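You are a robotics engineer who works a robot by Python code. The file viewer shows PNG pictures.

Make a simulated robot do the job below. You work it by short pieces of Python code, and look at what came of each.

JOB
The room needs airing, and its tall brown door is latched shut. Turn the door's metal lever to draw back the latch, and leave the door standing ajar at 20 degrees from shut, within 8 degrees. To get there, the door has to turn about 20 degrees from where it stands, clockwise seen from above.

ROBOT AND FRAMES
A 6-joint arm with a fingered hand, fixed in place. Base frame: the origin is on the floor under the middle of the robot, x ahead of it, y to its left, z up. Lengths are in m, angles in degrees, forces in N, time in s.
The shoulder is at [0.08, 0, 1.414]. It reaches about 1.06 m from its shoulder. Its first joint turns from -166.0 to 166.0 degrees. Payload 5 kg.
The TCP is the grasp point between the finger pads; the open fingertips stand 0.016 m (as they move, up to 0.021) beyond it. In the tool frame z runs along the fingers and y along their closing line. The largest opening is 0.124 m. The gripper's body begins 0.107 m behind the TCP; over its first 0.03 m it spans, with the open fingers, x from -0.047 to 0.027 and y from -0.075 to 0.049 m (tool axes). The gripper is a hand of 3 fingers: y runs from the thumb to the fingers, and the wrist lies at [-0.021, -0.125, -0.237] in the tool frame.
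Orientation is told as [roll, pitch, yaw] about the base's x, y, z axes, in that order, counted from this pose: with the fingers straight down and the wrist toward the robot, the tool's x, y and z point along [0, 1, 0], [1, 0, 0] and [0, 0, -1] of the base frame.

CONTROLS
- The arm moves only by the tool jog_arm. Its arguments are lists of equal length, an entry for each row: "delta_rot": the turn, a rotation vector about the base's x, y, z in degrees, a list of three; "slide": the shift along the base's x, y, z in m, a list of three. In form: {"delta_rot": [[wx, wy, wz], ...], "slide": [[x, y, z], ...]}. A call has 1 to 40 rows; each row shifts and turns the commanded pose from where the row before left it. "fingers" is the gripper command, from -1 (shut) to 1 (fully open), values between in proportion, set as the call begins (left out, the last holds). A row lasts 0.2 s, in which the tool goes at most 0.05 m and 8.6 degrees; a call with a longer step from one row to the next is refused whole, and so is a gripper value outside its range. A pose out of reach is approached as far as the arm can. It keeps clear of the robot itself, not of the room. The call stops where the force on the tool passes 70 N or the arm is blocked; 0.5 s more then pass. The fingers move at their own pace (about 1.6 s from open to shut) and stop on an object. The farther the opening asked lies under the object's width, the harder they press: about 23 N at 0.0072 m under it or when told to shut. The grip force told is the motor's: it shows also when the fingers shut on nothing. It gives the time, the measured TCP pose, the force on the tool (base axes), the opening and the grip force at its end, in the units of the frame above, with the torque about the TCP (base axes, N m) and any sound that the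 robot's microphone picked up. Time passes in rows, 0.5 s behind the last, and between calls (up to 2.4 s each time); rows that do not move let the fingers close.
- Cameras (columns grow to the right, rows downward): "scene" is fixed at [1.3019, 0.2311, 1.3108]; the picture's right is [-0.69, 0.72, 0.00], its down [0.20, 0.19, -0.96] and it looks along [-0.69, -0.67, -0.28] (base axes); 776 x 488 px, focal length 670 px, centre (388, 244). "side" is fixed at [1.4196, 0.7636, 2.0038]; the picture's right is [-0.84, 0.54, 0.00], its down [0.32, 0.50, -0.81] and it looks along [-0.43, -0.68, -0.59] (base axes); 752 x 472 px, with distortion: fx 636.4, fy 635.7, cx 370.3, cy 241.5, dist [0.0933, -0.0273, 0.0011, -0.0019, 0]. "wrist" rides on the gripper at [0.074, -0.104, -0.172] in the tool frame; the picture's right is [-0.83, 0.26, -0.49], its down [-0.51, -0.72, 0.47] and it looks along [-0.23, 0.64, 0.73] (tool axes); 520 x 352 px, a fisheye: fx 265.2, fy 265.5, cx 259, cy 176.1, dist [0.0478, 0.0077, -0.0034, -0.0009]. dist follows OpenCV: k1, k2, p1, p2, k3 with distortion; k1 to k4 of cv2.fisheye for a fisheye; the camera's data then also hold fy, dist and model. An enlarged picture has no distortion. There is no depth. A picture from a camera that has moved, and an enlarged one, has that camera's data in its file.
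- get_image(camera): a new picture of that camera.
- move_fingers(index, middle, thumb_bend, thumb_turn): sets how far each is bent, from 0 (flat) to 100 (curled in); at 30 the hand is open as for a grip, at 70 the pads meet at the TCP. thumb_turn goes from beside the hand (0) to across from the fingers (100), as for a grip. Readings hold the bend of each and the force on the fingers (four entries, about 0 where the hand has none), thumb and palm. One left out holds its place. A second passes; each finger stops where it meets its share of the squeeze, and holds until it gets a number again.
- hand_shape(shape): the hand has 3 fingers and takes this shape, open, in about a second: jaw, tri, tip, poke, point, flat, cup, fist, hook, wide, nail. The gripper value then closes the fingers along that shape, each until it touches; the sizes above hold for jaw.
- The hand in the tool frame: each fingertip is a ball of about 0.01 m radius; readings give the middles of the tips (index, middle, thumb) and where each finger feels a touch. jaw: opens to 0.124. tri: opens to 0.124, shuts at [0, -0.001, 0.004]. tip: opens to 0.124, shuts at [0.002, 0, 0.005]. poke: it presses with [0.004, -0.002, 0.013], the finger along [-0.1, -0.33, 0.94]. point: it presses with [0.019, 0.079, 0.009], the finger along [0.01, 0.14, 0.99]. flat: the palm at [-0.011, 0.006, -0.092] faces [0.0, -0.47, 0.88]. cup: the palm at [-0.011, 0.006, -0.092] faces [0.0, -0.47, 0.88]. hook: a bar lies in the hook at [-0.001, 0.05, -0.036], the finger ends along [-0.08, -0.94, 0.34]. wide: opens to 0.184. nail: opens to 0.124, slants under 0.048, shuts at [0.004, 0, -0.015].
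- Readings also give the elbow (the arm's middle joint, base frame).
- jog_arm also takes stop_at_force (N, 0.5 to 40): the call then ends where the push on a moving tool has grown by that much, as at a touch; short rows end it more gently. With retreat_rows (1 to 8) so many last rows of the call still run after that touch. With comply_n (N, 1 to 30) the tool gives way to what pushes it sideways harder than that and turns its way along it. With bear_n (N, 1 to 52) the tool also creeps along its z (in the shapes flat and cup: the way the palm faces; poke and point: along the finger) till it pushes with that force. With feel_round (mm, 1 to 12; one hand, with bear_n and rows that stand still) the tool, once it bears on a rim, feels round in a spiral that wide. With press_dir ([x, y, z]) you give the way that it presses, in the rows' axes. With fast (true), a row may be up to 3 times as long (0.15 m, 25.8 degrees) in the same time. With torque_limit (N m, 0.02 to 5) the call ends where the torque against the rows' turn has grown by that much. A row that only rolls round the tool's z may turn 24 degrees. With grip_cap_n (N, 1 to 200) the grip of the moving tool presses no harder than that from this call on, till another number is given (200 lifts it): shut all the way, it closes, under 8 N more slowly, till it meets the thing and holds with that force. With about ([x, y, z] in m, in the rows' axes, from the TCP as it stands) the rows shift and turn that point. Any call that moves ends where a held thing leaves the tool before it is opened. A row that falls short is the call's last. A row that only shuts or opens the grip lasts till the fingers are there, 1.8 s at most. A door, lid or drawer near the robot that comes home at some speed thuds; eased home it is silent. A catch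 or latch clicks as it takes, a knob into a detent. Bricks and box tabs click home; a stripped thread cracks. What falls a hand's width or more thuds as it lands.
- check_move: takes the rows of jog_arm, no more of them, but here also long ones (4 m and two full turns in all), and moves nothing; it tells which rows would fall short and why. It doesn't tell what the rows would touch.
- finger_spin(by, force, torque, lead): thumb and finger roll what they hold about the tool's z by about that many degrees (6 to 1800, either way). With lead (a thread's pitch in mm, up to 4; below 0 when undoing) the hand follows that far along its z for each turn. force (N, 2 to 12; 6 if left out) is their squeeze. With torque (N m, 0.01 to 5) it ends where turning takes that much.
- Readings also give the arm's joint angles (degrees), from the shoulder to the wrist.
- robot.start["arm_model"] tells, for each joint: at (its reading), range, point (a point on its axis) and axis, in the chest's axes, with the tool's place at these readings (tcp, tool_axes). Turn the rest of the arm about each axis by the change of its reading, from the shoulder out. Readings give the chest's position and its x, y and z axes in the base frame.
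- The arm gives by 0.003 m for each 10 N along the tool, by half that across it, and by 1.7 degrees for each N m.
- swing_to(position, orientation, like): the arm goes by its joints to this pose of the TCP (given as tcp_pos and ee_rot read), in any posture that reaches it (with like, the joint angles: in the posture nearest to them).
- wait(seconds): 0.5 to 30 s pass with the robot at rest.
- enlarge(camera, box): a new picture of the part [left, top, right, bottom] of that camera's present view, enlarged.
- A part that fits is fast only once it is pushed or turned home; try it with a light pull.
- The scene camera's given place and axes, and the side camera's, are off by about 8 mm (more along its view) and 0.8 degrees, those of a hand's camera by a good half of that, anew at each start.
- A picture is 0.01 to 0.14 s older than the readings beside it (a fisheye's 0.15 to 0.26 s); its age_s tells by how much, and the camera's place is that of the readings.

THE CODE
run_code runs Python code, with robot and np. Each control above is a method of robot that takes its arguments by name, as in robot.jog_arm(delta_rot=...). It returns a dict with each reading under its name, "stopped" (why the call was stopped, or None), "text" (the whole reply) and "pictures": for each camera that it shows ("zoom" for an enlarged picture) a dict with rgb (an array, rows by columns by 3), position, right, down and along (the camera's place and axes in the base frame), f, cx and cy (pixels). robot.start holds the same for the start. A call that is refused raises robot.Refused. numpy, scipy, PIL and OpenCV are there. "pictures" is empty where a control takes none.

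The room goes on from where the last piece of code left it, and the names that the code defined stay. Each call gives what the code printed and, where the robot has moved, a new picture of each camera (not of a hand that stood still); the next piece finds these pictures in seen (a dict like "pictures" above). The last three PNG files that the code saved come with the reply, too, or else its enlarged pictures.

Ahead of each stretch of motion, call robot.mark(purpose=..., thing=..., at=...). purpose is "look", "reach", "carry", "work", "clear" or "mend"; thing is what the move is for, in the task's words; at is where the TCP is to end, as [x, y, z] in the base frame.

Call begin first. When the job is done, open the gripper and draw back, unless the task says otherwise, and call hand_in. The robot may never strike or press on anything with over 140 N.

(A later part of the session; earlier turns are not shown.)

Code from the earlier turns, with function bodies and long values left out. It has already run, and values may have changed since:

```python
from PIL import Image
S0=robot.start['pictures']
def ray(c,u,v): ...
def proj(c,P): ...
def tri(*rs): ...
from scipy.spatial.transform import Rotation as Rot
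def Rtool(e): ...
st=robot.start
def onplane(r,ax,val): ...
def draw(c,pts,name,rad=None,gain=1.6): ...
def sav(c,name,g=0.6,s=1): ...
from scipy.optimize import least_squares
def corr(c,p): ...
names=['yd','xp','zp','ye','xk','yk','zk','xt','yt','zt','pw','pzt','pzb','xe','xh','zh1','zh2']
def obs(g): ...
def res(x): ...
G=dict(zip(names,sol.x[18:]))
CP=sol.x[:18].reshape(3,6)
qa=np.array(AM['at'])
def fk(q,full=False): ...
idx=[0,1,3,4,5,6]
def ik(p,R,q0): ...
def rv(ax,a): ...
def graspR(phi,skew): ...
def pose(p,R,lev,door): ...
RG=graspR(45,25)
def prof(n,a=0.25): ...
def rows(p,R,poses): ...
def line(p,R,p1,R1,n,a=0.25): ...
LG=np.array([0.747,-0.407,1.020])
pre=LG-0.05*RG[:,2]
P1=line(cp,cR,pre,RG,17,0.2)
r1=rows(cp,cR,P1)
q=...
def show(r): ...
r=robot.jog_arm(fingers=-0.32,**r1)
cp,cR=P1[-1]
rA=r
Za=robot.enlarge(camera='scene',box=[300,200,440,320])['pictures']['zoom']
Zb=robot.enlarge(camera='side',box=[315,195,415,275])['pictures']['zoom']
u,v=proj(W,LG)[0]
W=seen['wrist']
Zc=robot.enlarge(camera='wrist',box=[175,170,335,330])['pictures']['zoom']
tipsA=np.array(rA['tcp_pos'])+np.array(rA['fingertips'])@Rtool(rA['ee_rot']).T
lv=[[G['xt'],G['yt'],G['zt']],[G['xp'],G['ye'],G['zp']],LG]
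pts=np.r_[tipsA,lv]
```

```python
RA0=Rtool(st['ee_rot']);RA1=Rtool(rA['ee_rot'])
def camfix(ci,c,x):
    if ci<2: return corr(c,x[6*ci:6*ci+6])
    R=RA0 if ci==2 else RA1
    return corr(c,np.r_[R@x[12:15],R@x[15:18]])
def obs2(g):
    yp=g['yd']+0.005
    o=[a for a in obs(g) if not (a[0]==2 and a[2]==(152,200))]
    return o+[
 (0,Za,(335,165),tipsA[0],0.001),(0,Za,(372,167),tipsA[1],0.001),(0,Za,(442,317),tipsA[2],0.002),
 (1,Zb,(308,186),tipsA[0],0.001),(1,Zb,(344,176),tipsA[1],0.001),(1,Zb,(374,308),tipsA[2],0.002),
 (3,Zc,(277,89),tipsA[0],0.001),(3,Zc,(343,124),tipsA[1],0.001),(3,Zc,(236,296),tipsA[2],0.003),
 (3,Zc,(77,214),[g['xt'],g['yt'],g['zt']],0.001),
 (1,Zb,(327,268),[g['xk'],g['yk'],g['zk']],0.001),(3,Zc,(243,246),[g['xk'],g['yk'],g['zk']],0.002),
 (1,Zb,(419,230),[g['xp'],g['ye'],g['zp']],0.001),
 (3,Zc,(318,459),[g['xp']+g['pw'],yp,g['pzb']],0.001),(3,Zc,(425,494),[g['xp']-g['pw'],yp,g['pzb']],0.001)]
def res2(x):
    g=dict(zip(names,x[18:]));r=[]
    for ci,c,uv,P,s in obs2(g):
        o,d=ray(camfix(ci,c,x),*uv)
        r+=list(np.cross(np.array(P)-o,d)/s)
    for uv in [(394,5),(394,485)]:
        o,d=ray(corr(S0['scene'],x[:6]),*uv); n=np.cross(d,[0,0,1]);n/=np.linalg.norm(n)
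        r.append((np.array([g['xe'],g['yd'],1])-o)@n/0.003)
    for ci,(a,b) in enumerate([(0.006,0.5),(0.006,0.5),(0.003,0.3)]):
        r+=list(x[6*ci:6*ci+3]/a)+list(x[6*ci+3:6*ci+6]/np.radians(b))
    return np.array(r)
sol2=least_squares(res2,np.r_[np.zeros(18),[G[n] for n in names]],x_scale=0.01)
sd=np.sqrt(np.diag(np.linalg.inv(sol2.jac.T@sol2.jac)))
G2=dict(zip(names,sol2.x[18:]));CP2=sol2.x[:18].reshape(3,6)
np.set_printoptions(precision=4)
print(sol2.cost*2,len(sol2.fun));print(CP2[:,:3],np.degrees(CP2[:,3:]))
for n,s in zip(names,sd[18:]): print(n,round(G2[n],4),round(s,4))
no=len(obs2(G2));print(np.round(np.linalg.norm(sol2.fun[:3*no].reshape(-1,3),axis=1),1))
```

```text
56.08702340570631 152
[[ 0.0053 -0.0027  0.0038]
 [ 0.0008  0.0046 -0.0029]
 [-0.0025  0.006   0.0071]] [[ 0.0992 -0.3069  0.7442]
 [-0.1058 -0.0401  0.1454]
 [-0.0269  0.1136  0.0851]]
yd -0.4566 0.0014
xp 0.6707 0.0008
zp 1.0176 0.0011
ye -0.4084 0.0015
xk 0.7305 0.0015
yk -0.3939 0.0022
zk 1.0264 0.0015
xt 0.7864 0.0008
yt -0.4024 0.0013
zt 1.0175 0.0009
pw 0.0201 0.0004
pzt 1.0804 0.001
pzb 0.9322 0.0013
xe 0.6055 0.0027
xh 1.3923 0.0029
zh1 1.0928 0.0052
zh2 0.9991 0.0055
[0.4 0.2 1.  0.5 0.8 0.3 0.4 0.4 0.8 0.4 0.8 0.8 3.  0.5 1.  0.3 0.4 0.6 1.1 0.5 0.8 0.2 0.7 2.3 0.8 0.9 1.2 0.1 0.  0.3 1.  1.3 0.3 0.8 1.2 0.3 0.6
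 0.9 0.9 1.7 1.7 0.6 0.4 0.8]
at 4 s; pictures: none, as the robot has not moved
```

```python
PIV=np.array([0.6707,-0.405,1.0176]);HNG=np.array([1.392,-0.450,0])
pg=np.array([0.750,-0.405,1.0172])
P2=line(cp,cR,pg,RG,7,0.3)
r=robot.jog_arm(stop_at_force=8,**rows(cp,cR,P2));show(r)
if not r['stopped']:
    cp,cR=P2[-1]
    r=robot.jog_arm(delta_rot=[[0,0,0]],slide=[[0,0,0]],fingers=-1);show(r)
rB=r
Za=robot.enlarge(camera='scene',box=[300,215,440,325])['pictures']['zoom']
Zb=robot.enlarge(camera='side',box=[315,205,415,275])['pictures']['zoom']
Zc=robot.enlarge(camera='wrist',box=[175,150,335,310])['pictures']['zoom']
sav(Za,'a.png');sav(Zb,'b.png');sav(Zc,'c.png')
```

```text
time_s: 6.6
tcp_pos: [0.7512, -0.4044, 1.017]
ee_rot: [25.2, -45.0, -90.0]
ft_force: [0.7, 0.8, -0.1]
torque: [0.0, 0.0, -0.01]
gripper_width: 0.042
grip_force: 0.1
shape: jaw
bend: [57.0, 56.0, 56.0, 100.0]
finger forces: [0.0, 0.0, 0.1, 0.1, 0.0, 0.1]
fingertips: [[0.0081, 0.0301, 0.0053], [-0.0153, 0.0305, 0.0047], [0.0003, -0.0322, 0.0027]]
joint angles: [17.2, 24.3, 0.0, 75.3, -76.9, -54.6, 92.1]
elbow: [0.2806, -0.0639, 1.0532]
joints allow a turn about the tool's z of: [100.0, -40.0]
chest position: [-0.0, 0.0004, 1.4133]
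chest axes: [[1.0, 0.0, -0.0001], [0.0, 1.0, 0.0001], [0.0001, -0.0001, 1.0]]
time_s: 9.7
tcp_pos: [0.7511, -0.4065, 1.017]
ee_rot: [25.3, -45.0, -90.3]
ft_force: [0.8, 0.2, -3.2]
mean force: [0.1, 0.08, -0.19]
torque: [-0.04, -0.07, -0.04]
gripper_width: 0.0034
grip_force: 23.3
shape: jaw
bend: [68.0, 73.0, 67.0, 100.0]
finger forces: [13.4, 1.7, 0.0, 0.0, 18.6, 0.0]
fingertips: [[0.0085, 0.0121, 0.0049], [-0.0164, -0.0002, 0.0007], [0.0, -0.0126, 0.0034]]
touch: [[0.0092, 0.0067, 0.002], [-0.0106, 0.0034, -0.0084], [0.0016, -0.007, -0.003]]
joint angles: [17.2, 24.3, 0.0, 75.2, -77.1, -54.7, 92.4]
elbow: [0.2806, -0.0639, 1.0532]
joints allow a turn about the tool's z of: [100.0, -40.0]
chest position: [0.0003, 0.0003, 1.4133]
chest axes: [[1.0, 0.0, -0.0003], [0.0, 1.0, 0.0002], [0.0003, -0.0002, 1.0]]
at 10 s; pictures: scene, wrist, side, a.png, b.png, c.png
```

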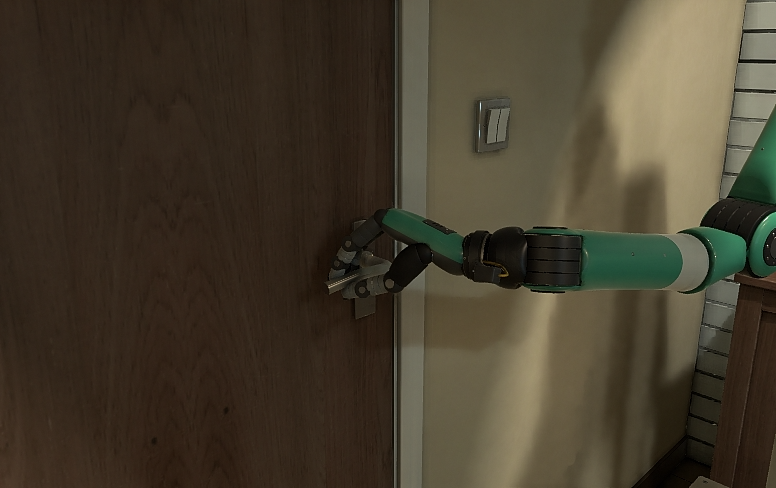

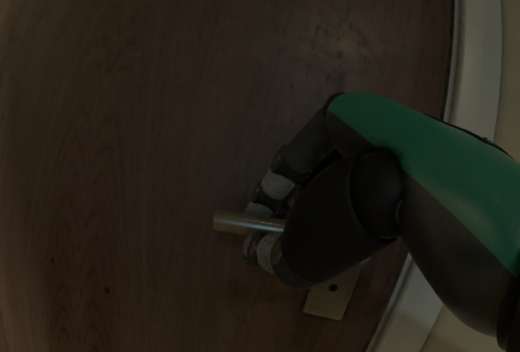

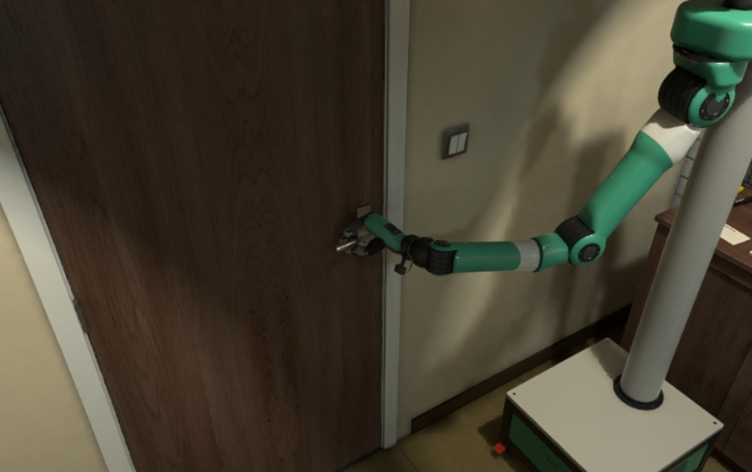

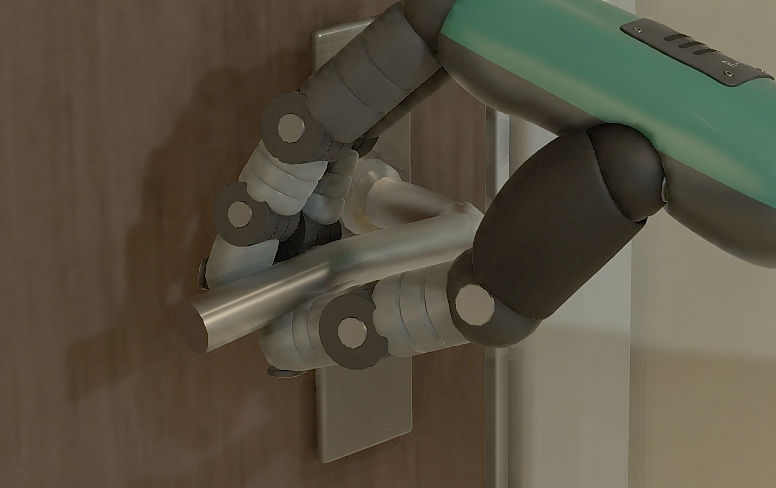

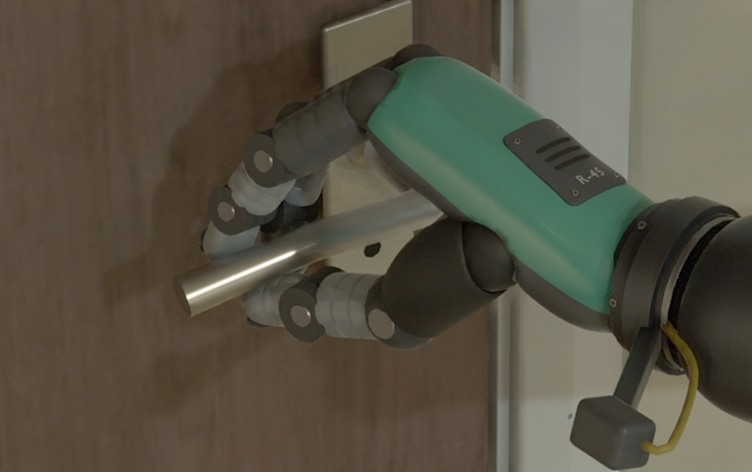

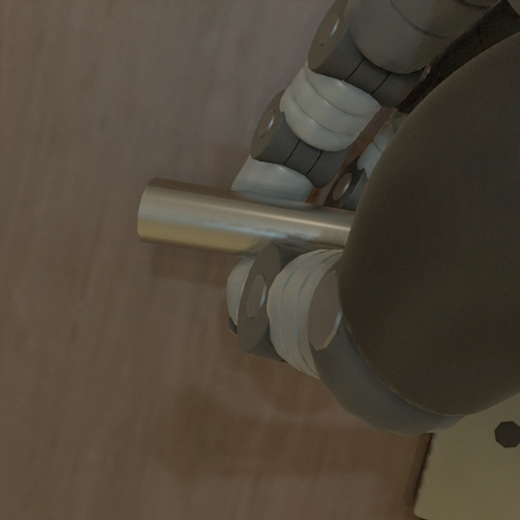

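```python
robot.mark(purpose='work',thing="the door's metal lever",at=pose(pg,RG,30,0)[0].tolist())
P3=[pose(pg,RG,30*s,0) for s in prof(10,0.25)]
r=robot.jog_arm(stop_at_force=24,**rows(cp,cR,P3));show(r)
if not r['stopped']: cp,cR=P3[-1]
print(P3[-1][0])
def look(sb=[300,225,440,345],db=[315,205,415,285]):
    global Za,Zb,Zc
    Za=robot.enlarge(camera='scene',box=sb)['pictures']['zoom']
    Zb=robot.enlarge(camera='side',box=db)['pictures']['zoom']
    Zc=robot.enlarge(camera='wrist',box=[175,150,335,310])['pictures']['zoom']
    sav(Za,'a.png');sav(Zb,'b.png');sav(Zc,'c.png')
look()
```

```text
time_s: 12.2
tcp_pos: [0.7398, -0.4074, 0.9811]
ee_rot: [-14.0, -38.2, -63.7]
ft_force: [1.5, -5.1, 2.3]
torque: [0.05, -0.03, -0.09]
gripper_width: 0.0007
grip_force: 23.0
shape: jaw
bend: [70.0, 73.0, 72.0, 100.0]
finger forces: [15.7, 0.0, 0.0, 0.0, 0.1, 0.0]
fingertips: [[0.0065, 0.0098, 0.004], [-0.015, -0.0005, 0.0018], [0.0002, -0.005, 0.0015]]
touch: [[0.007, 0.0079, -0.0055], -, -]
joint angles: [16.4, 29.7, 0.0, 69.1, -69.4, -62.4, 61.0]
elbow: [0.3121, -0.0683, 1.0713]
joints allow a turn about the tool's z of: [50.0, -160.0]
chest position: [-0.0001, 0.0003, 1.4133]
chest axes: [[1.0, 0.0, 0.0], [0.0, 1.0, 0.0002], [0.0, -0.0002, 1.0]]
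[ 0.7392 -0.405   0.9776]
at 12 s; pictures: scene, wrist, side, a.png, b.png, c.png
```

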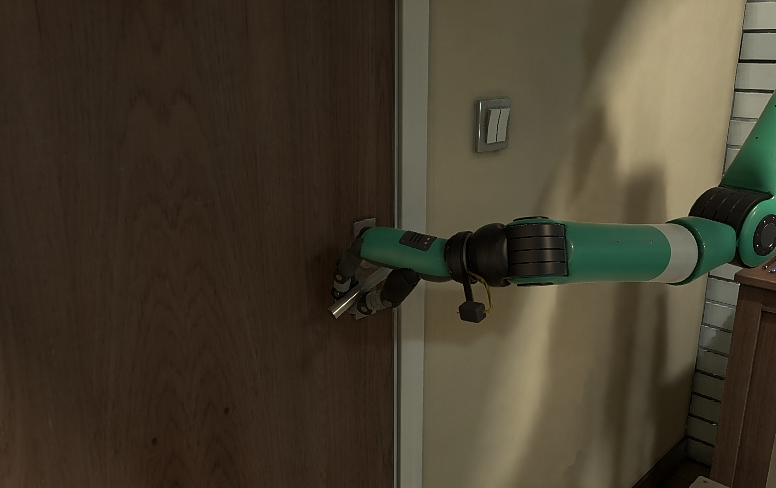

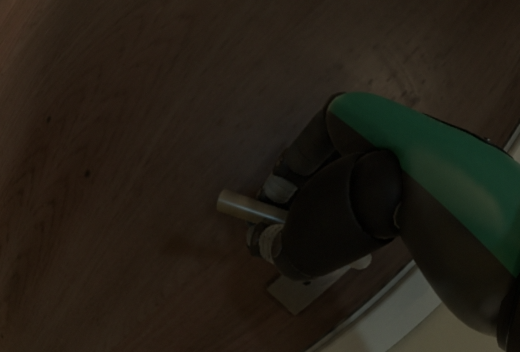

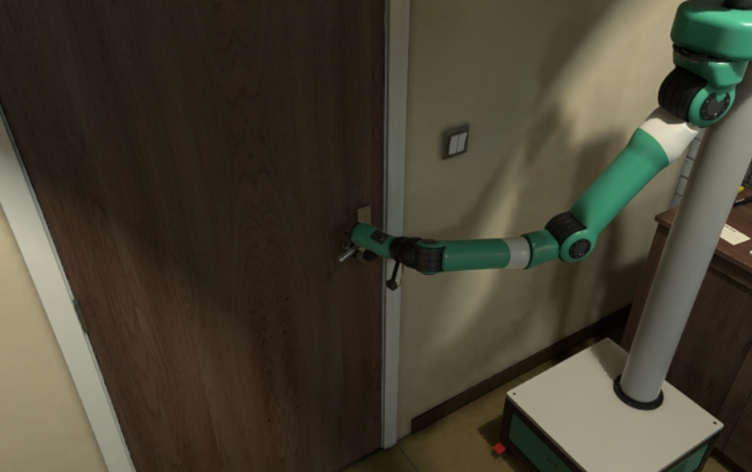

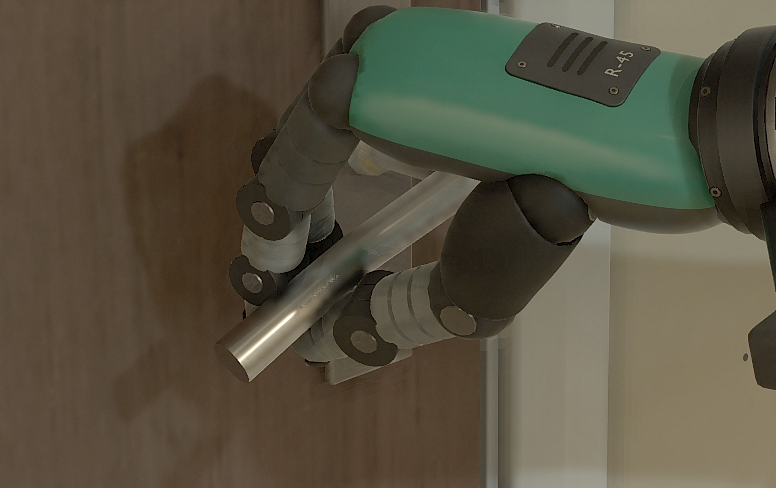

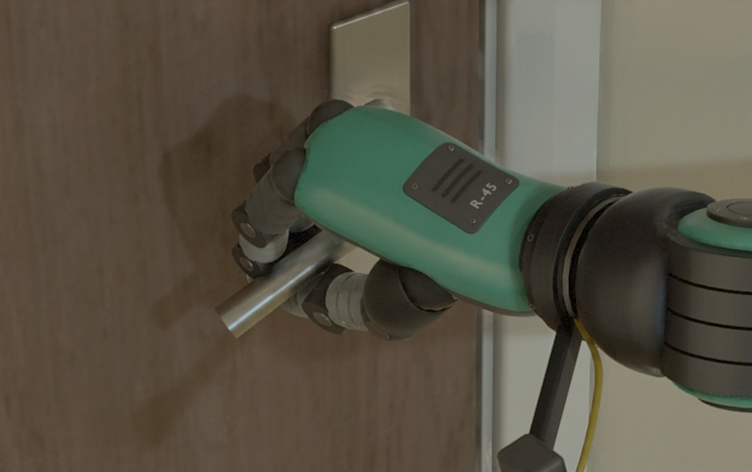

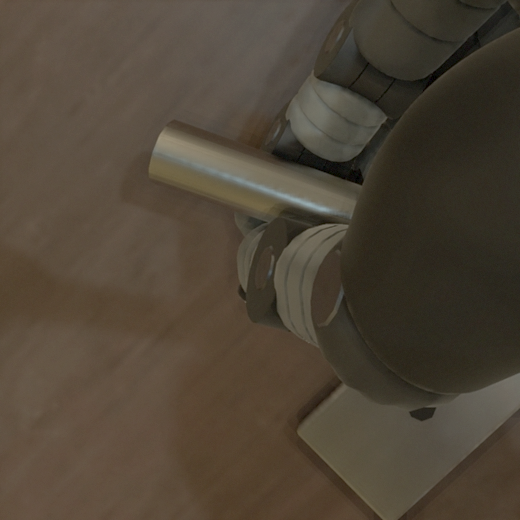

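```python
def cf(ci,c,r=None):
    if ci<2: return corr(c,CP2[ci])
    R=Rtool(r['ee_rot']);return corr(c,np.r_[R@CP2[2,:3],R@CP2[2,3:]])
t,e=tri(ray(cf(0,Za),233,361),ray(cf(1,Zb),226,322),ray(cf(2,Zc,r),163,150));print(t,e)
print('lever angle',np.degrees(np.arctan2(PIV[2]-t[2],t[0]-PIV[0])),np.hypot(PIV[2]-t[2],t[0]-PIV[0]))
print('tip in tool',(t-np.array(r['tcp_pos']))@Rtool(r['ee_rot']))
print('hand turn',np.degrees(Rot.from_matrix(Rtool(r['ee_rot'])@RG.T).as_rotvec()))
```

```text
[ 0.779  -0.4003  0.9797] [0.0012790728328035228, 0.0005987231177364589, 0.0018020611688407465]
lever angle 19.284963406376274 0.11472081285973898
tip in tool [ 0.0391  0.0077 -0.0016]
hand turn [-0.2723 29.6412 -0.2013]
at 12 s; pictures: none, as the robot has not moved
```

```python
def hp(arc,rot,door,pg=pg):
    p,_=pose(pg,RG,arc,door);_,R=pose(pg,RG,rot,door);return p,R
robot.mark(purpose='work',thing="the door's metal lever",at=hp(52,42,0)[0].tolist())
P4=[hp(30+22*s,30+12*s,0) for s in prof(8,0.25)]
r=robot.jog_arm(stop_at_force=15,**rows(cp,cR,P4));show(r)
if not r['stopped']: cp,cR=P4[-1]
print(P4[-1][0])
look()
```

```text
time_s: 14.0
tcp_pos: [0.7261, -0.4055, 0.962]
ee_rot: [-23.2, -33.8, -58.5]
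ft_force: [-2.2, 0.9, 1.7]
torque: [0.08, -0.07, -0.09]
gripper_width: 0.0001
grip_force: 23.1
shape: jaw
bend: [70.0, 73.0, 71.0, 100.0]
finger forces: [2.1, 1.7, 0.0, 0.1, 0.1, 0.0]
fingertips: [[0.0085, 0.0082, 0.0048], [-0.015, -0.0019, 0.0018], [0.0004, -0.0036, 0.0013]]
touch: [[0.0158, 0.0225, -0.0572], [-0.0201, 0.0227, -0.0011], -]
joint angles: [16.2, 30.3, 0.0, 66.8, -68.7, -65.0, 54.2]
elbow: [0.3137, -0.0693, 1.074]
joints allow a turn about the tool's z of: [40.0, -150.0]
chest position: [-0.0002, 0.0005, 1.4133]
chest axes: [[1.0, 0.0, 0.0001], [0.0, 1.0, 0.0], [-0.0001, 0.0, 1.0]]
stopped in row 7: the held thing left the tool; the commanded pose is now the measured one
[ 0.7192 -0.405   0.9549]
at 14 s; pictures: scene, wrist, side, a.png, b.png, c.png
```

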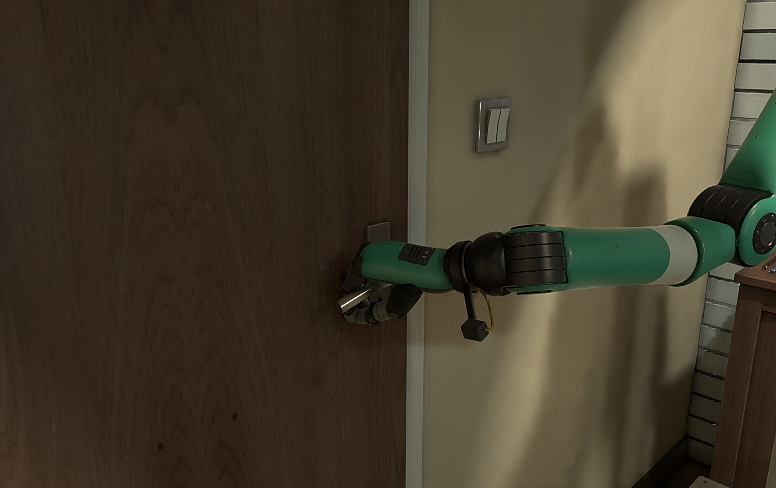

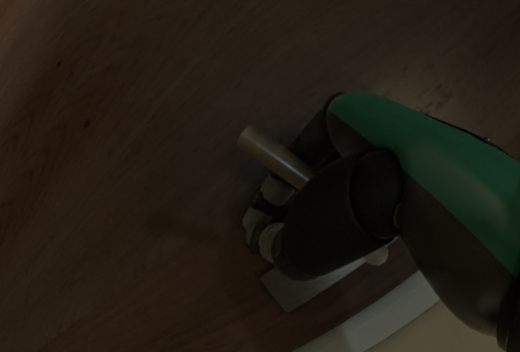

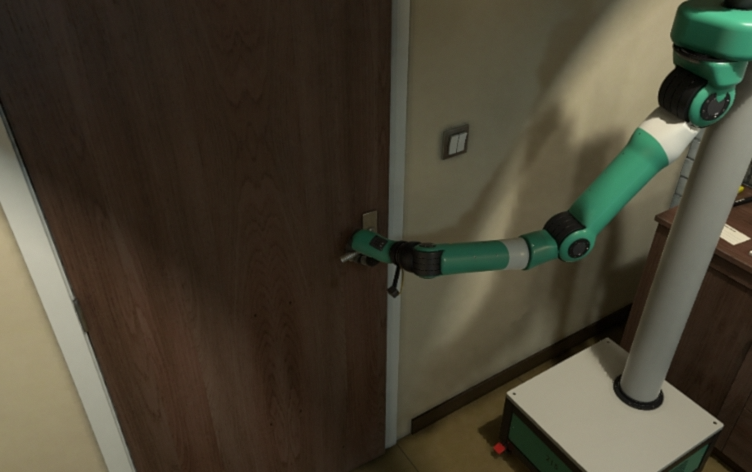

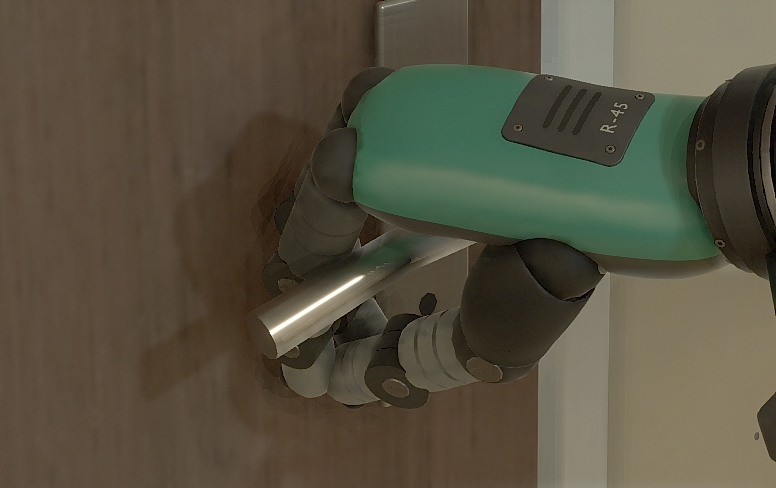

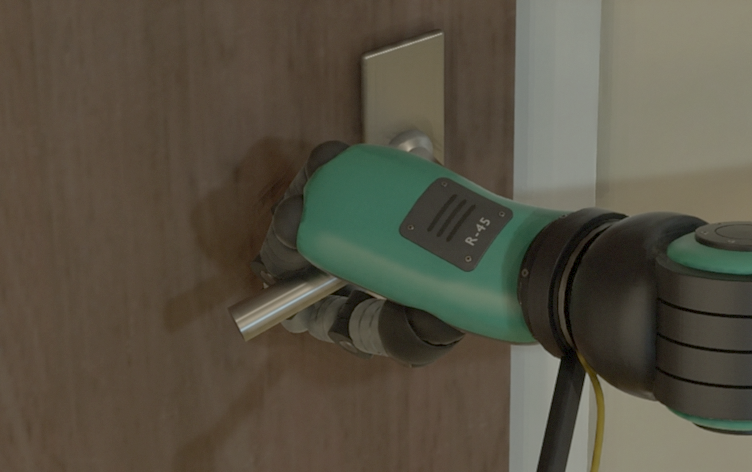

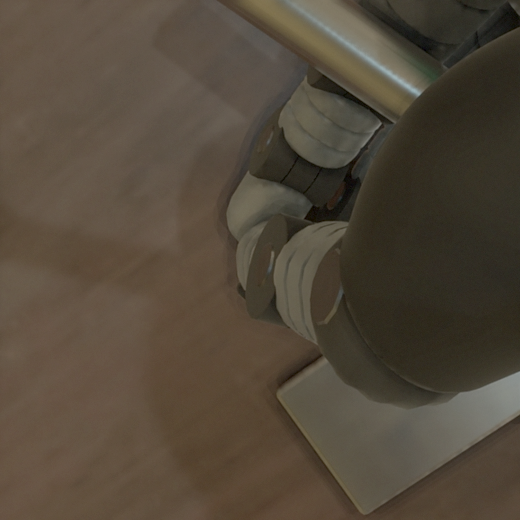

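```python
rC=r
t,e=tri(ray(cf(0,Za),263,335),ray(cf(1,Zb),235,323));print('tip',t,e)
def door_angle(P,P0):
    a=np.arctan2(P[1]-HNG[1],HNG[0]-P[0]);b=np.arctan2(P0[1]-HNG[1],HNG[0]-P0[0]);return np.degrees(a-b)
PTL=np.array([G2['xp']+G2['pw'],G2['yd']+0.005,G2['pzt']]);PTR=PTL-[2*G2['pw'],0,0]
PBL=PTL.copy();PBL[2]=G2['pzb'];PBR=PTR.copy();PBR[2]=G2['pzb']
def dp(P,a): return rv([0,0,-1],a)@(P-HNG)+HNG
def fitdoor(c,uv,P0):
    o,d=ray(c,*uv);s=least_squares(lambda a:np.cross(dp(P0,a[0])-o,d),[5.]);return round(s.x[0],2),round(np.linalg.norm(s.fun),4)
print(fitdoor(cf(1,Zb),(364,57),PTL),fitdoor(cf(1,Zb),(442,31),PTR),fitdoor(cf(0,Za),(380,4),PTL),fitdoor(cf(2,Zc,r),(277,392),PBL),fitdoor(cf(2,Zc,r),(364,514),PBR))
Rn=Rtool(r['ee_rot']);pn=np.array(r['tcp_pos'])
print('tip tool',(t-pn)@Rn)
print('touch',pn+np.array(r['touch'][:2],float)@Rn.T)
print('tips',pn+np.array(r['fingertips'])@Rn.T)
print(Rn, np.degrees(Rot.from_matrix(Rn@RG.T).as_rotvec()))
Zd=robot.enlarge(camera='side',box=[350,170,430,290])['pictures']['zoom']
Ze=robot.enlarge(camera='wrist',box=[200,90,400,290])['pictures']['zoom']
Zf=robot.enlarge(camera='side',box=[340,390,440,472])['pictures']['zoom']
sav(Zd,'a.png');sav(Ze,'b.png',0.5);sav(Zf,'c.png')
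```

```text
tip [ 0.7878 -0.3752  0.9996] [0.00011477601188762913, 0.00011477601188774609]
(np.float64(2.5), np.float64(0.0009)) (np.float64(2.45), np.float64(0.0005)) (np.float64(2.43), np.float64(0.0009)) (np.float64(2.53), np.float64(0.0018)) (np.float64(2.52), np.float64(0.0017))
tip tool [ 0.052   0.0262 -0.0524]
touch [[ 0.754  -0.3801  1.013 ]
 [ 0.718  -0.4268  0.982 ]]
tips [[ 0.737  -0.4119  0.9601]
 [ 0.7117 -0.4097  0.9645]
 [ 0.7248 -0.4037  0.9589]]
[[ 0.8982  0.4342 -0.0687]
 [ 0.2934 -0.7085 -0.6418]
 [-0.3274  0.5563 -0.7638]] [ 0.0099 38.2783 -0.3329]
at 14 s; pictures: a.png, b.png, c.png
```

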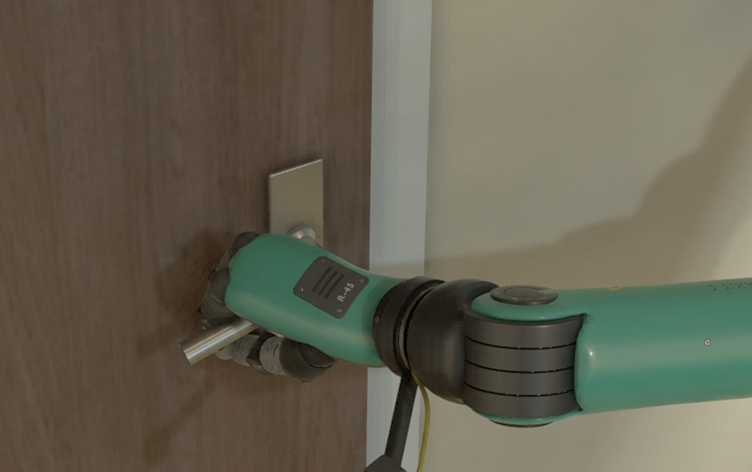

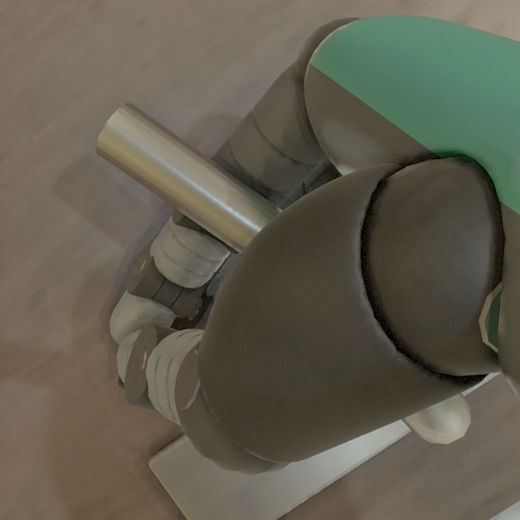

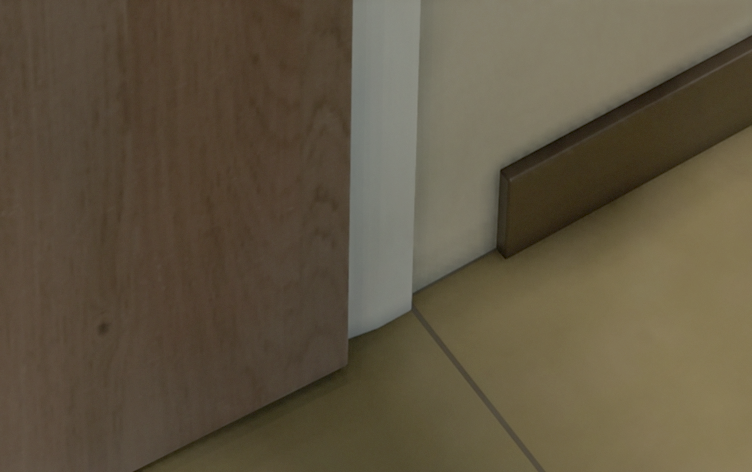

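```python
cp=pn.copy();cR=Rn.copy()
d0=2.5
rel0=dp(cp,-d0);relR0=rv([0,0,1],d0)@cR
rel1=np.array([0.746,-0.4105,1.006]);relR1=RG
w=Rot.from_matrix(relR1@relR0.T).as_rotvec()
def hand(s,a):
    return dp(rel0+(rel1-rel0)*s,a),rv([0,0,-1],a)@Rot.from_rotvec(w*s).as_matrix()@relR0
bar=np.array([[0.6707,-0.408,1.0176],[0.7305,-0.400,1.022],[0.7864,-0.4024,1.0175]])
for s in np.linspace(0,1,6):
  p,R=hand(s,0)
  for lev in ((9,) if s==0 else (0,)):
    B=np.array([pose(b,np.eye(3),lev,0)[0] for b in bar]);T=(B-p)@R
    print(round(s,1),lev,[(x,round(np.interp(x,T[:,0],T[:,1]),3),round(np.interp(x,T[:,0],T[:,2]),3)) for x in (-0.016,0.009)],'tip x',T[2,0].round(3))
n=30
ss=np.r_[prof(11,0.3),np.ones(n-11)]
aa=d0+(20-d0)*np.r_[np.zeros(4),prof(n-4,0.35)]
P5=[hand(s,a) for s,a in zip(ss,aa)]
r5=rows(cp,cR,P5)
print(np.linalg.norm(r5['slide'],axis=1).round(3),np.linalg.norm(r5['delta_rot'],axis=1).round(1))
q=np.array(rC['joint angles'])
for (p,R),a in list(zip(P5,aa))[2::3]:
    q,e=ik(p,R,q);print(round(a,1),p,np.round(q[idx]),round(e,1))
print(robot.check_move(**r5)['text'])
```

```text
0.0 9 [(-0.016, np.float64(0.002), np.float64(-0.06)), (0.009, np.float64(0.01), np.float64(-0.06))] tip x 0.052
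0.2 0 [(-0.016, np.float64(0.005), np.float64(-0.057)), (0.009, np.float64(0.014), np.float64(-0.057))] tip x 0.052
0.4 0 [(-0.016, np.float64(0.005), np.float64(-0.049)), (0.009, np.float64(0.012), np.float64(-0.047))] tip x 0.054
0.6 0 [(-0.016, np.float64(0.005), np.float64(-0.041)), (0.009, np.float64(0.009), np.float64(-0.036))] tip x 0.053
0.8 0 [(-0.016, np.float64(0.005), np.float64(-0.034)), (0.009, np.float64(0.006), np.float64(-0.026))] tip x 0.049
1.0 0 [(-0.016, np.float64(0.004), np.float64(-0.026)), (0.009, np.float64(0.003), np.float64(-0.015))] tip x 0.042
[0.001 0.004 0.006 0.006 0.007 0.008 0.009 0.01  0.011 0.011 0.01  0.01  0.01  0.01  0.01  0.01  0.01  0.01  0.01  0.01  0.01  0.01  0.01  0.009
 0.008 0.007 0.006 0.004 0.003 0.001] [1.  2.9 4.1 4.4 4.4 4.5 4.5 4.5 4.2 3.  1.4 0.9 0.9 0.9 0.9 0.9 0.9 0.9 0.9 0.9 0.9 0.9 0.9 0.8 0.7 0.6 0.5 0.4 0.2 0.1]
2.5 [ 0.7308 -0.4006  0.9713] [ 16.  29.  70. -70. -63.  62.] 0.0
2.8 [ 0.7388 -0.3891  0.9865] [ 15.  26.  72. -73. -62.  76.] 0.0
4.3 [ 0.7485 -0.3641  1.0015] [ 12.  25.  73. -79. -64.  92.] 0.0
6.7 [ 0.7551 -0.3349  1.006 ] [  9.  26.  70. -82. -69.  98.] 0.0
9.4 [ 0.7612 -0.305   1.006 ] [  5.  29.  67. -83. -75. 101.] 0.0
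12.2 [ 0.7688 -0.2754  1.006 ] [  2.  32.  62. -84. -81. 103.] 0.0
14.9 [ 0.7777 -0.2462  1.006 ] [ -1.  36.  55. -85. -86. 107.] 0.0
17.4 [ 0.7875 -0.2187  1.006 ] [ -3.  40.  46. -85. -91. 111.] 0.0
19.3 [ 0.7954 -0.1991  1.006 ] [ -5.  45.  37. -84. -94. 115.] 0.0
20.0 [ 0.7985 -0.1919  1.006 ] [ -6.  48.  33. -84. -95. 117.] 0.0
every row is in reach
fingertips at the last pose, as now bent (base frame): [[0.806, -0.202, 1.01], [0.786, -0.192, 0.998], [0.801, -0.19, 1.002]]
at 14 s; pictures: scene, wrist, side
```

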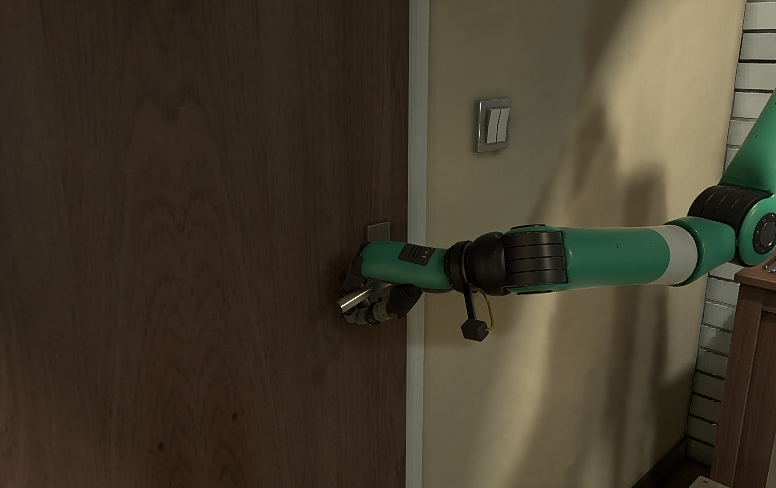

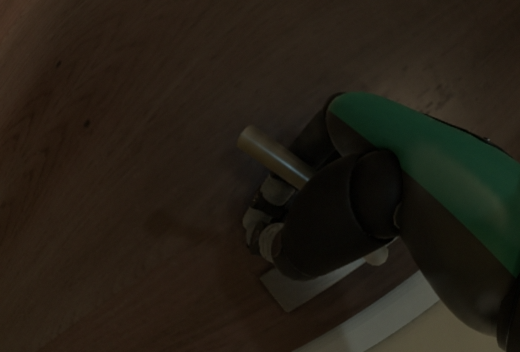

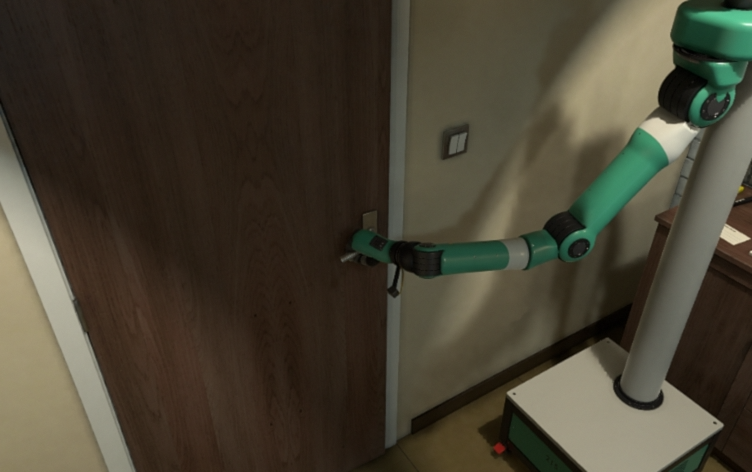

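```python
robot.mark(purpose='work',thing="the tall brown door, by its lever",at=P5[-1][0].tolist())
r=robot.jog_arm(**r5);show(r);rD=r
if not r['stopped']: cp,cR=P5[-1]
def lookat(P,hs=70,hd=50):
    global Za,Zb,Zc
    u,v=proj(cf(0,S0['scene']),P)[0];Za=robot.enlarge(camera='scene',box=[int(u-hs*1.5),int(v-hs),int(u+hs*1.5),int(v+hs)])['pictures']['zoom']
    u,v=proj(cf(1,S0['side']),P)[0];Zb=robot.enlarge(camera='side',box=[int(u-hd*1.5),int(v-hd),int(u+hd*1.5),int(v+hd)])['pictures']['zoom']
    Zc=robot.enlarge(camera='wrist',box=[180,140,390,350])['pictures']['zoom']
    sav(Za,'a.png');sav(Zb,'b.png');sav(Zc,'c.png')
lookat(dp(np.array([0.70,-0.43,1.01]),20),90,55)
```

```text
time_s: 21.1
tcp_pos: [0.7992, -0.1928, 1.0056]
ee_rot: [25.2, -45.4, -110.2]
ft_force: [-0.8, -1.1, -4.3]
torque: [-0.02, 0.0, 0.02]
gripper_width: 0.0001
grip_force: 22.9
shape: jaw
bend: [70.0, 73.0, 72.0, 100.0]
finger forces: [2.2, 0.1, 0.0, 0.0, 2.4, 0.0]
fingertips: [[0.0072, 0.0071, 0.0054], [-0.0148, -0.0027, 0.0019], [0.0006, -0.0048, 0.0019]]
touch: [[0.0103, 0.0097, -0.0156], -, [0.0018, -0.0058, -0.0235]]
joint angles: [-5.7, 48.1, 0.0, 31.7, -84.5, -95.1, 118.2]
elbow: [0.4136, 0.0344, 1.1678]
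joints allow a turn about the tool's z of: [0.0, -220.0]
chest position: [0.0001, 0.0005, 1.4133]
chest axes: [[1.0, 0.0, -0.0002], [0.0, 1.0, 0.0], [0.0002, 0.0, 1.0]]
heard: thud
at 21 s; pictures: scene, wrist, side, a.png, b.png, c.png
```

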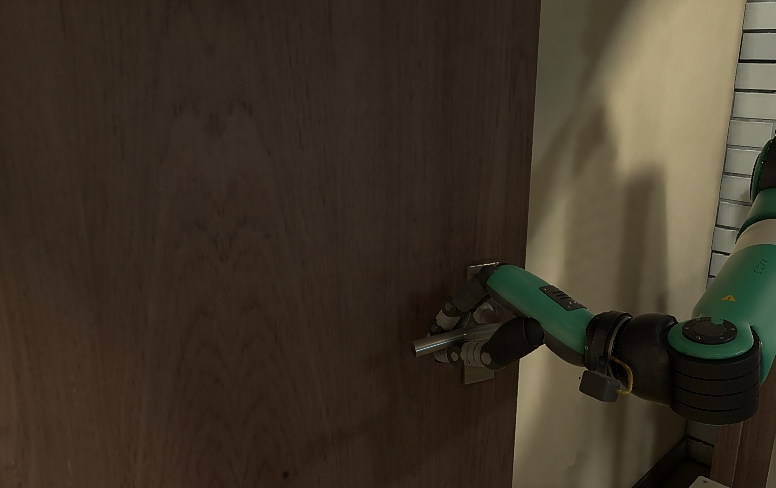

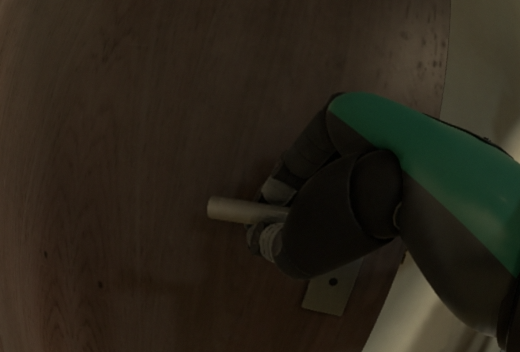

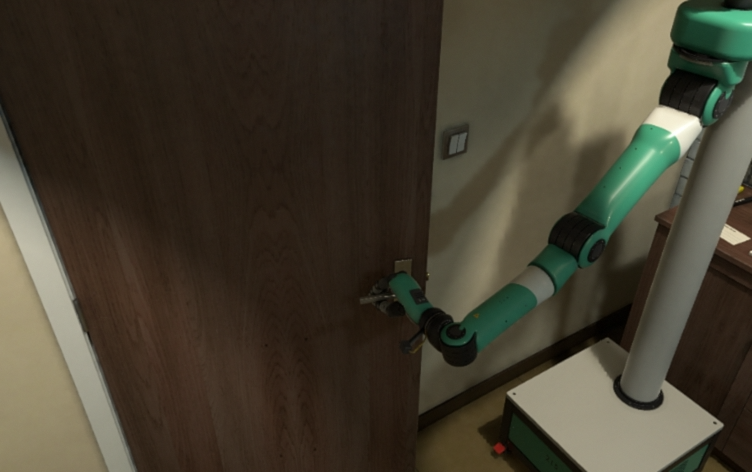

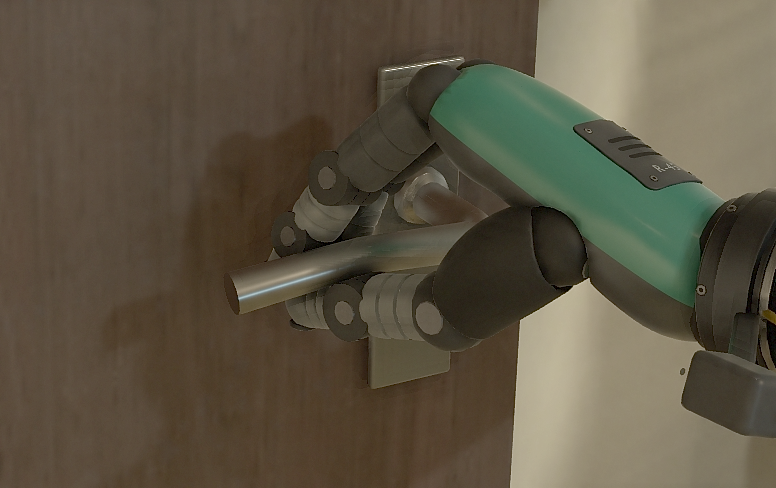

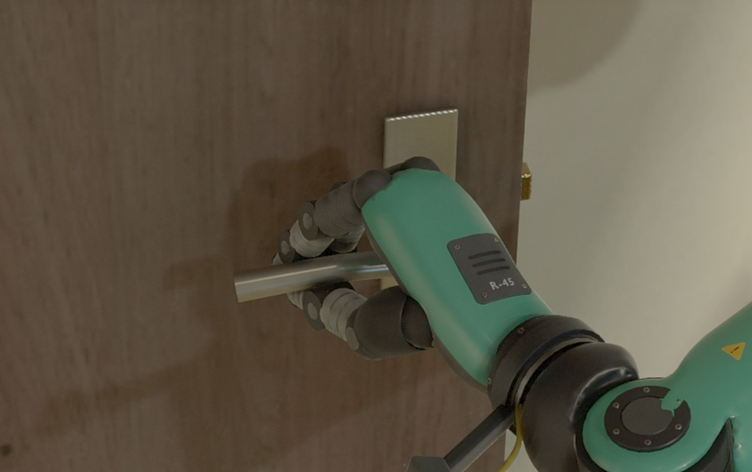

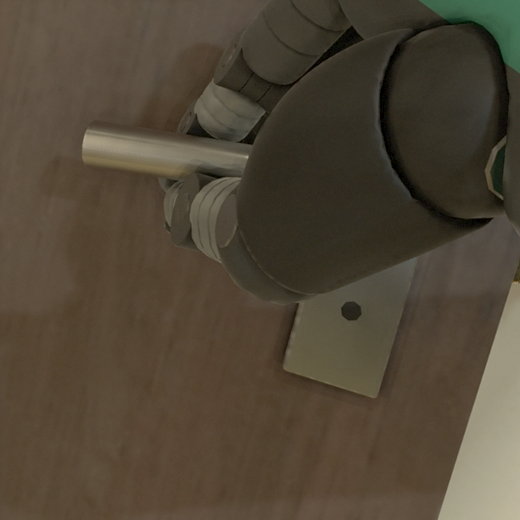

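```python
print(fitdoor(cf(0,Za),(381,67),PTL),fitdoor(cf(0,Za),(463,56),PTR),fitdoor(cf(0,Za),(371,388),PBL),fitdoor(cf(1,Zb),(387,118),PTL),fitdoor(cf(1,Zb),(457,109),PTR),fitdoor(cf(2,Zc,rD),(284,368),PBL),fitdoor(cf(2,Zc,rD),(376,398),PBR))
g=lambda a:(255*(a/255.)**0.6).astype(np.uint8)
Image.fromarray(np.r_[g(S0['side']['rgb']),g(seen['side']['rgb'])]).save('a.png')
Image.fromarray(np.r_[g(S0['scene']['rgb']),g(seen['scene']['rgb'])]).save('b.png')
zt=cR[:,2]
p6=cp-0.06*zt+0.002*cR[:,1]
P6=[(cp,cR),(cp,cR)]+line(cp,cR,p6,cR,6,0.4)
print(robot.check_move(**rows(cp,cR,P6))['text'])
```

```text
(np.float64(19.77), np.float64(0.0018)) (np.float64(19.86), np.float64(0.0023)) (np.float64(19.84), np.float64(0.0017)) (np.float64(20.24), np.float64(0.0007)) (np.float64(20.24), np.float64(0.0012)) (np.float64(20.3), np.float64(0.0027)) (np.float64(20.25), np.float64(0.0028))
every row is in reach
fingertips at the last pose, as now bent (base frame): [[0.794, -0.158, 1.05], [0.775, -0.148, 1.037], [0.79, -0.146, 1.041]]
at 21 s; pictures: scene, wrist, side, a.png, b.png
```

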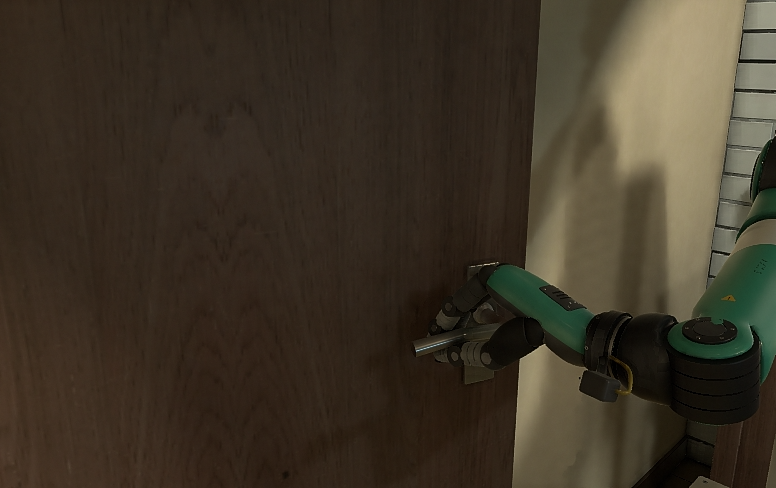

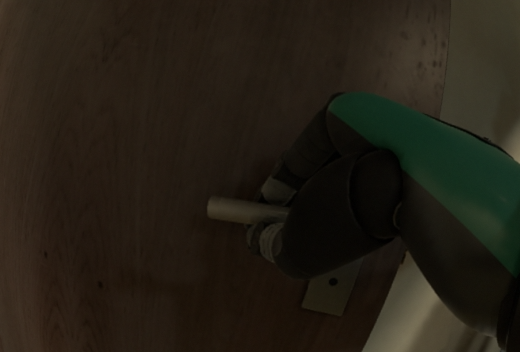

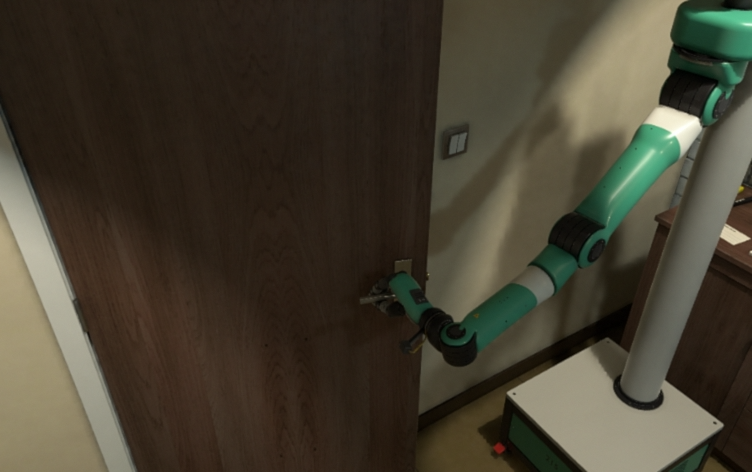

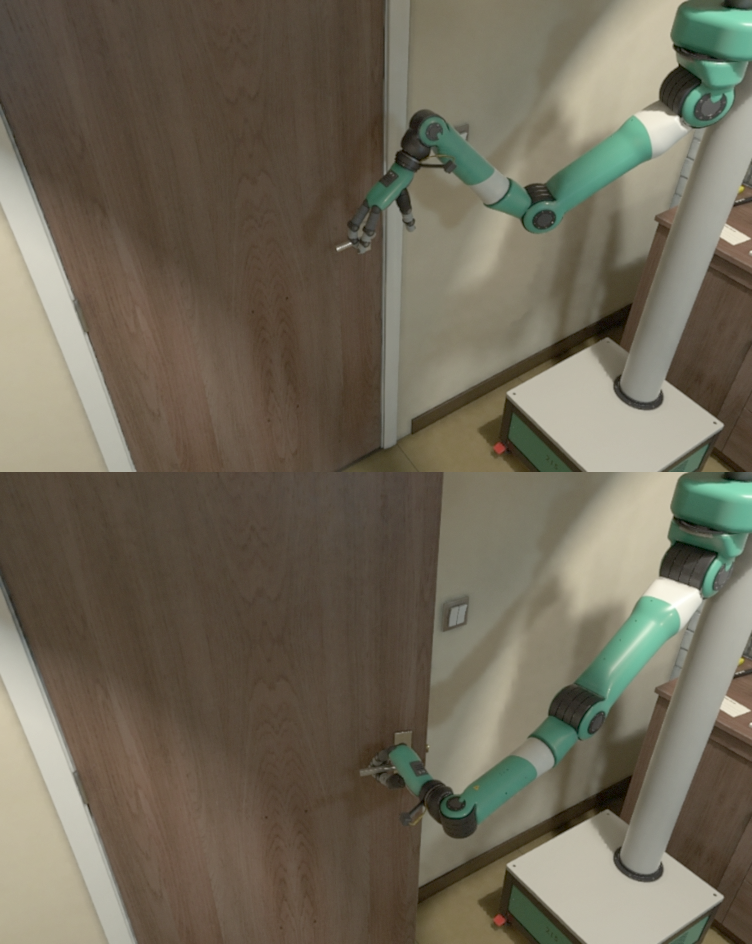

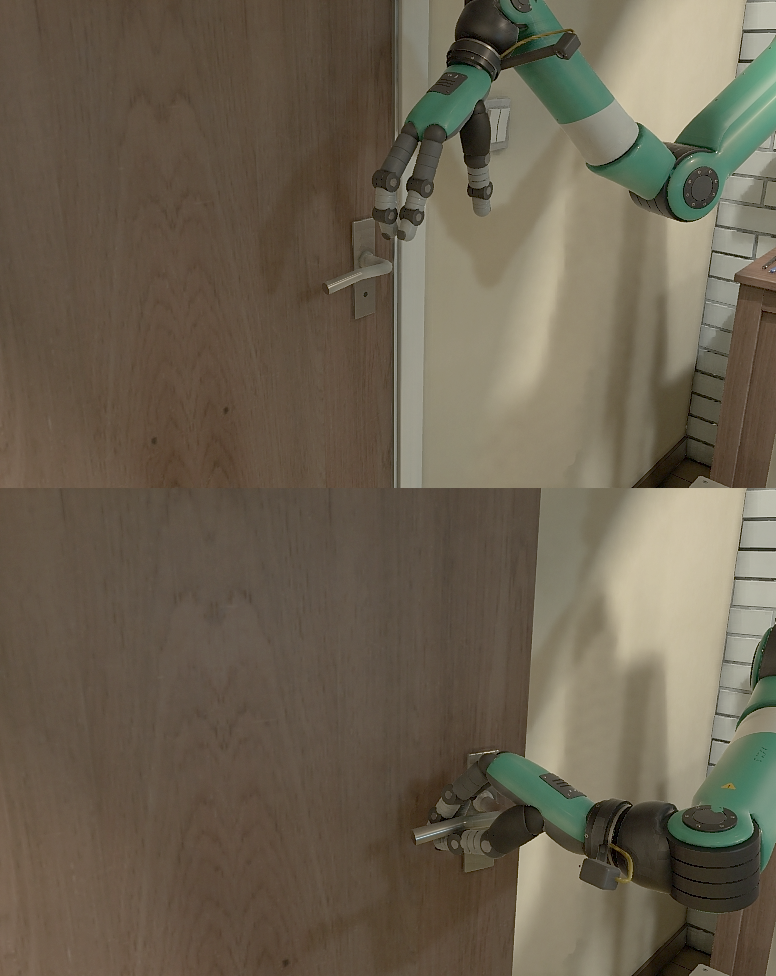

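```python
p7=p6+np.array([-0.05,0.07,0.05])
robot.mark(purpose='clear',thing="the door's metal lever",at=p7.tolist())
P6=[(cp,cR)]*3+line(cp,cR,p6,cR,6,0.4)
r=robot.jog_arm(fingers=-0.38,**rows(cp,cR,P6));show(r)
if not r['stopped'] and max(r['finger forces'])<0.6:
    cp=p6
    P7=line(cp,cR,p7,cR,6,0.4)
    r=robot.jog_arm(fingers=1,**rows(cp,cR,P7));show(r);cp=p7
rE=r
lookat(dp(np.array([0.70,-0.43,1.01]),20),90,55)
```

```text
time_s: 24.5
tcp_pos: [0.7876, -0.1487, 1.046]
ee_rot: [25.0, -45.3, -110.1]
ft_force: [0.5, -0.2, 0.1]
torque: [-0.02, 0.02, 0.01]
gripper_width: 0.0401
grip_force: 0.0
shape: jaw
bend: [58.0, 58.0, 57.0, 100.0]
finger forces: [0.0, 0.0, 0.1, 0.0, 0.0, 0.1]
fingertips: [[0.009, 0.0288, 0.0044], [-0.0164, 0.0296, 0.0036], [-0.0009, -0.0308, 0.0034]]
joint angles: [-9.5, 44.1, 0.0, 45.6, -85.2, -99.7, 108.6]
elbow: [0.3947, 0.05, 1.142]
joints allow a turn about the tool's z of: [20.0, -240.0]
chest position: [-0.0, 0.0005, 1.4133]
chest axes: [[1.0, 0.0, 0.0], [0.0, 1.0, 0.0], [0.0, 0.0, 1.0]]
time_s: 26.2
tcp_pos: [0.7382, -0.079, 1.0952]
ee_rot: [25.1, -45.3, -110.1]
ft_force: [0.1, -0.3, 0.1]
torque: [-0.04, 0.02, 0.0]
gripper_width: 0.1172
grip_force: 0.1
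shape: jaw
bend: [31.0, 30.0, 34.0, 97.0]
finger forces: [0.0, 0.1, 0.1, 0.1, 0.0, 0.0]
fingertips: [[0.0096, 0.0689, 0.0058], [-0.0156, 0.0712, 0.005], [-0.0006, -0.0716, 0.0026]]
joint angles: [-16.2, 37.5, 0.0, 65.3, -89.0, -107.0, 95.5]
elbow: [0.3535, 0.0806, 1.1095]
joints allow a turn about the tool's z of: [10.0, -180.0]
chest position: [-0.0001, 0.0005, 1.4133]
chest axes: [[1.0, 0.0, 0.0], [0.0, 1.0, 0.0], [0.0, 0.0, 1.0]]
at 26 s; pictures: scene, wrist, side, a.png, b.png, c.png
```

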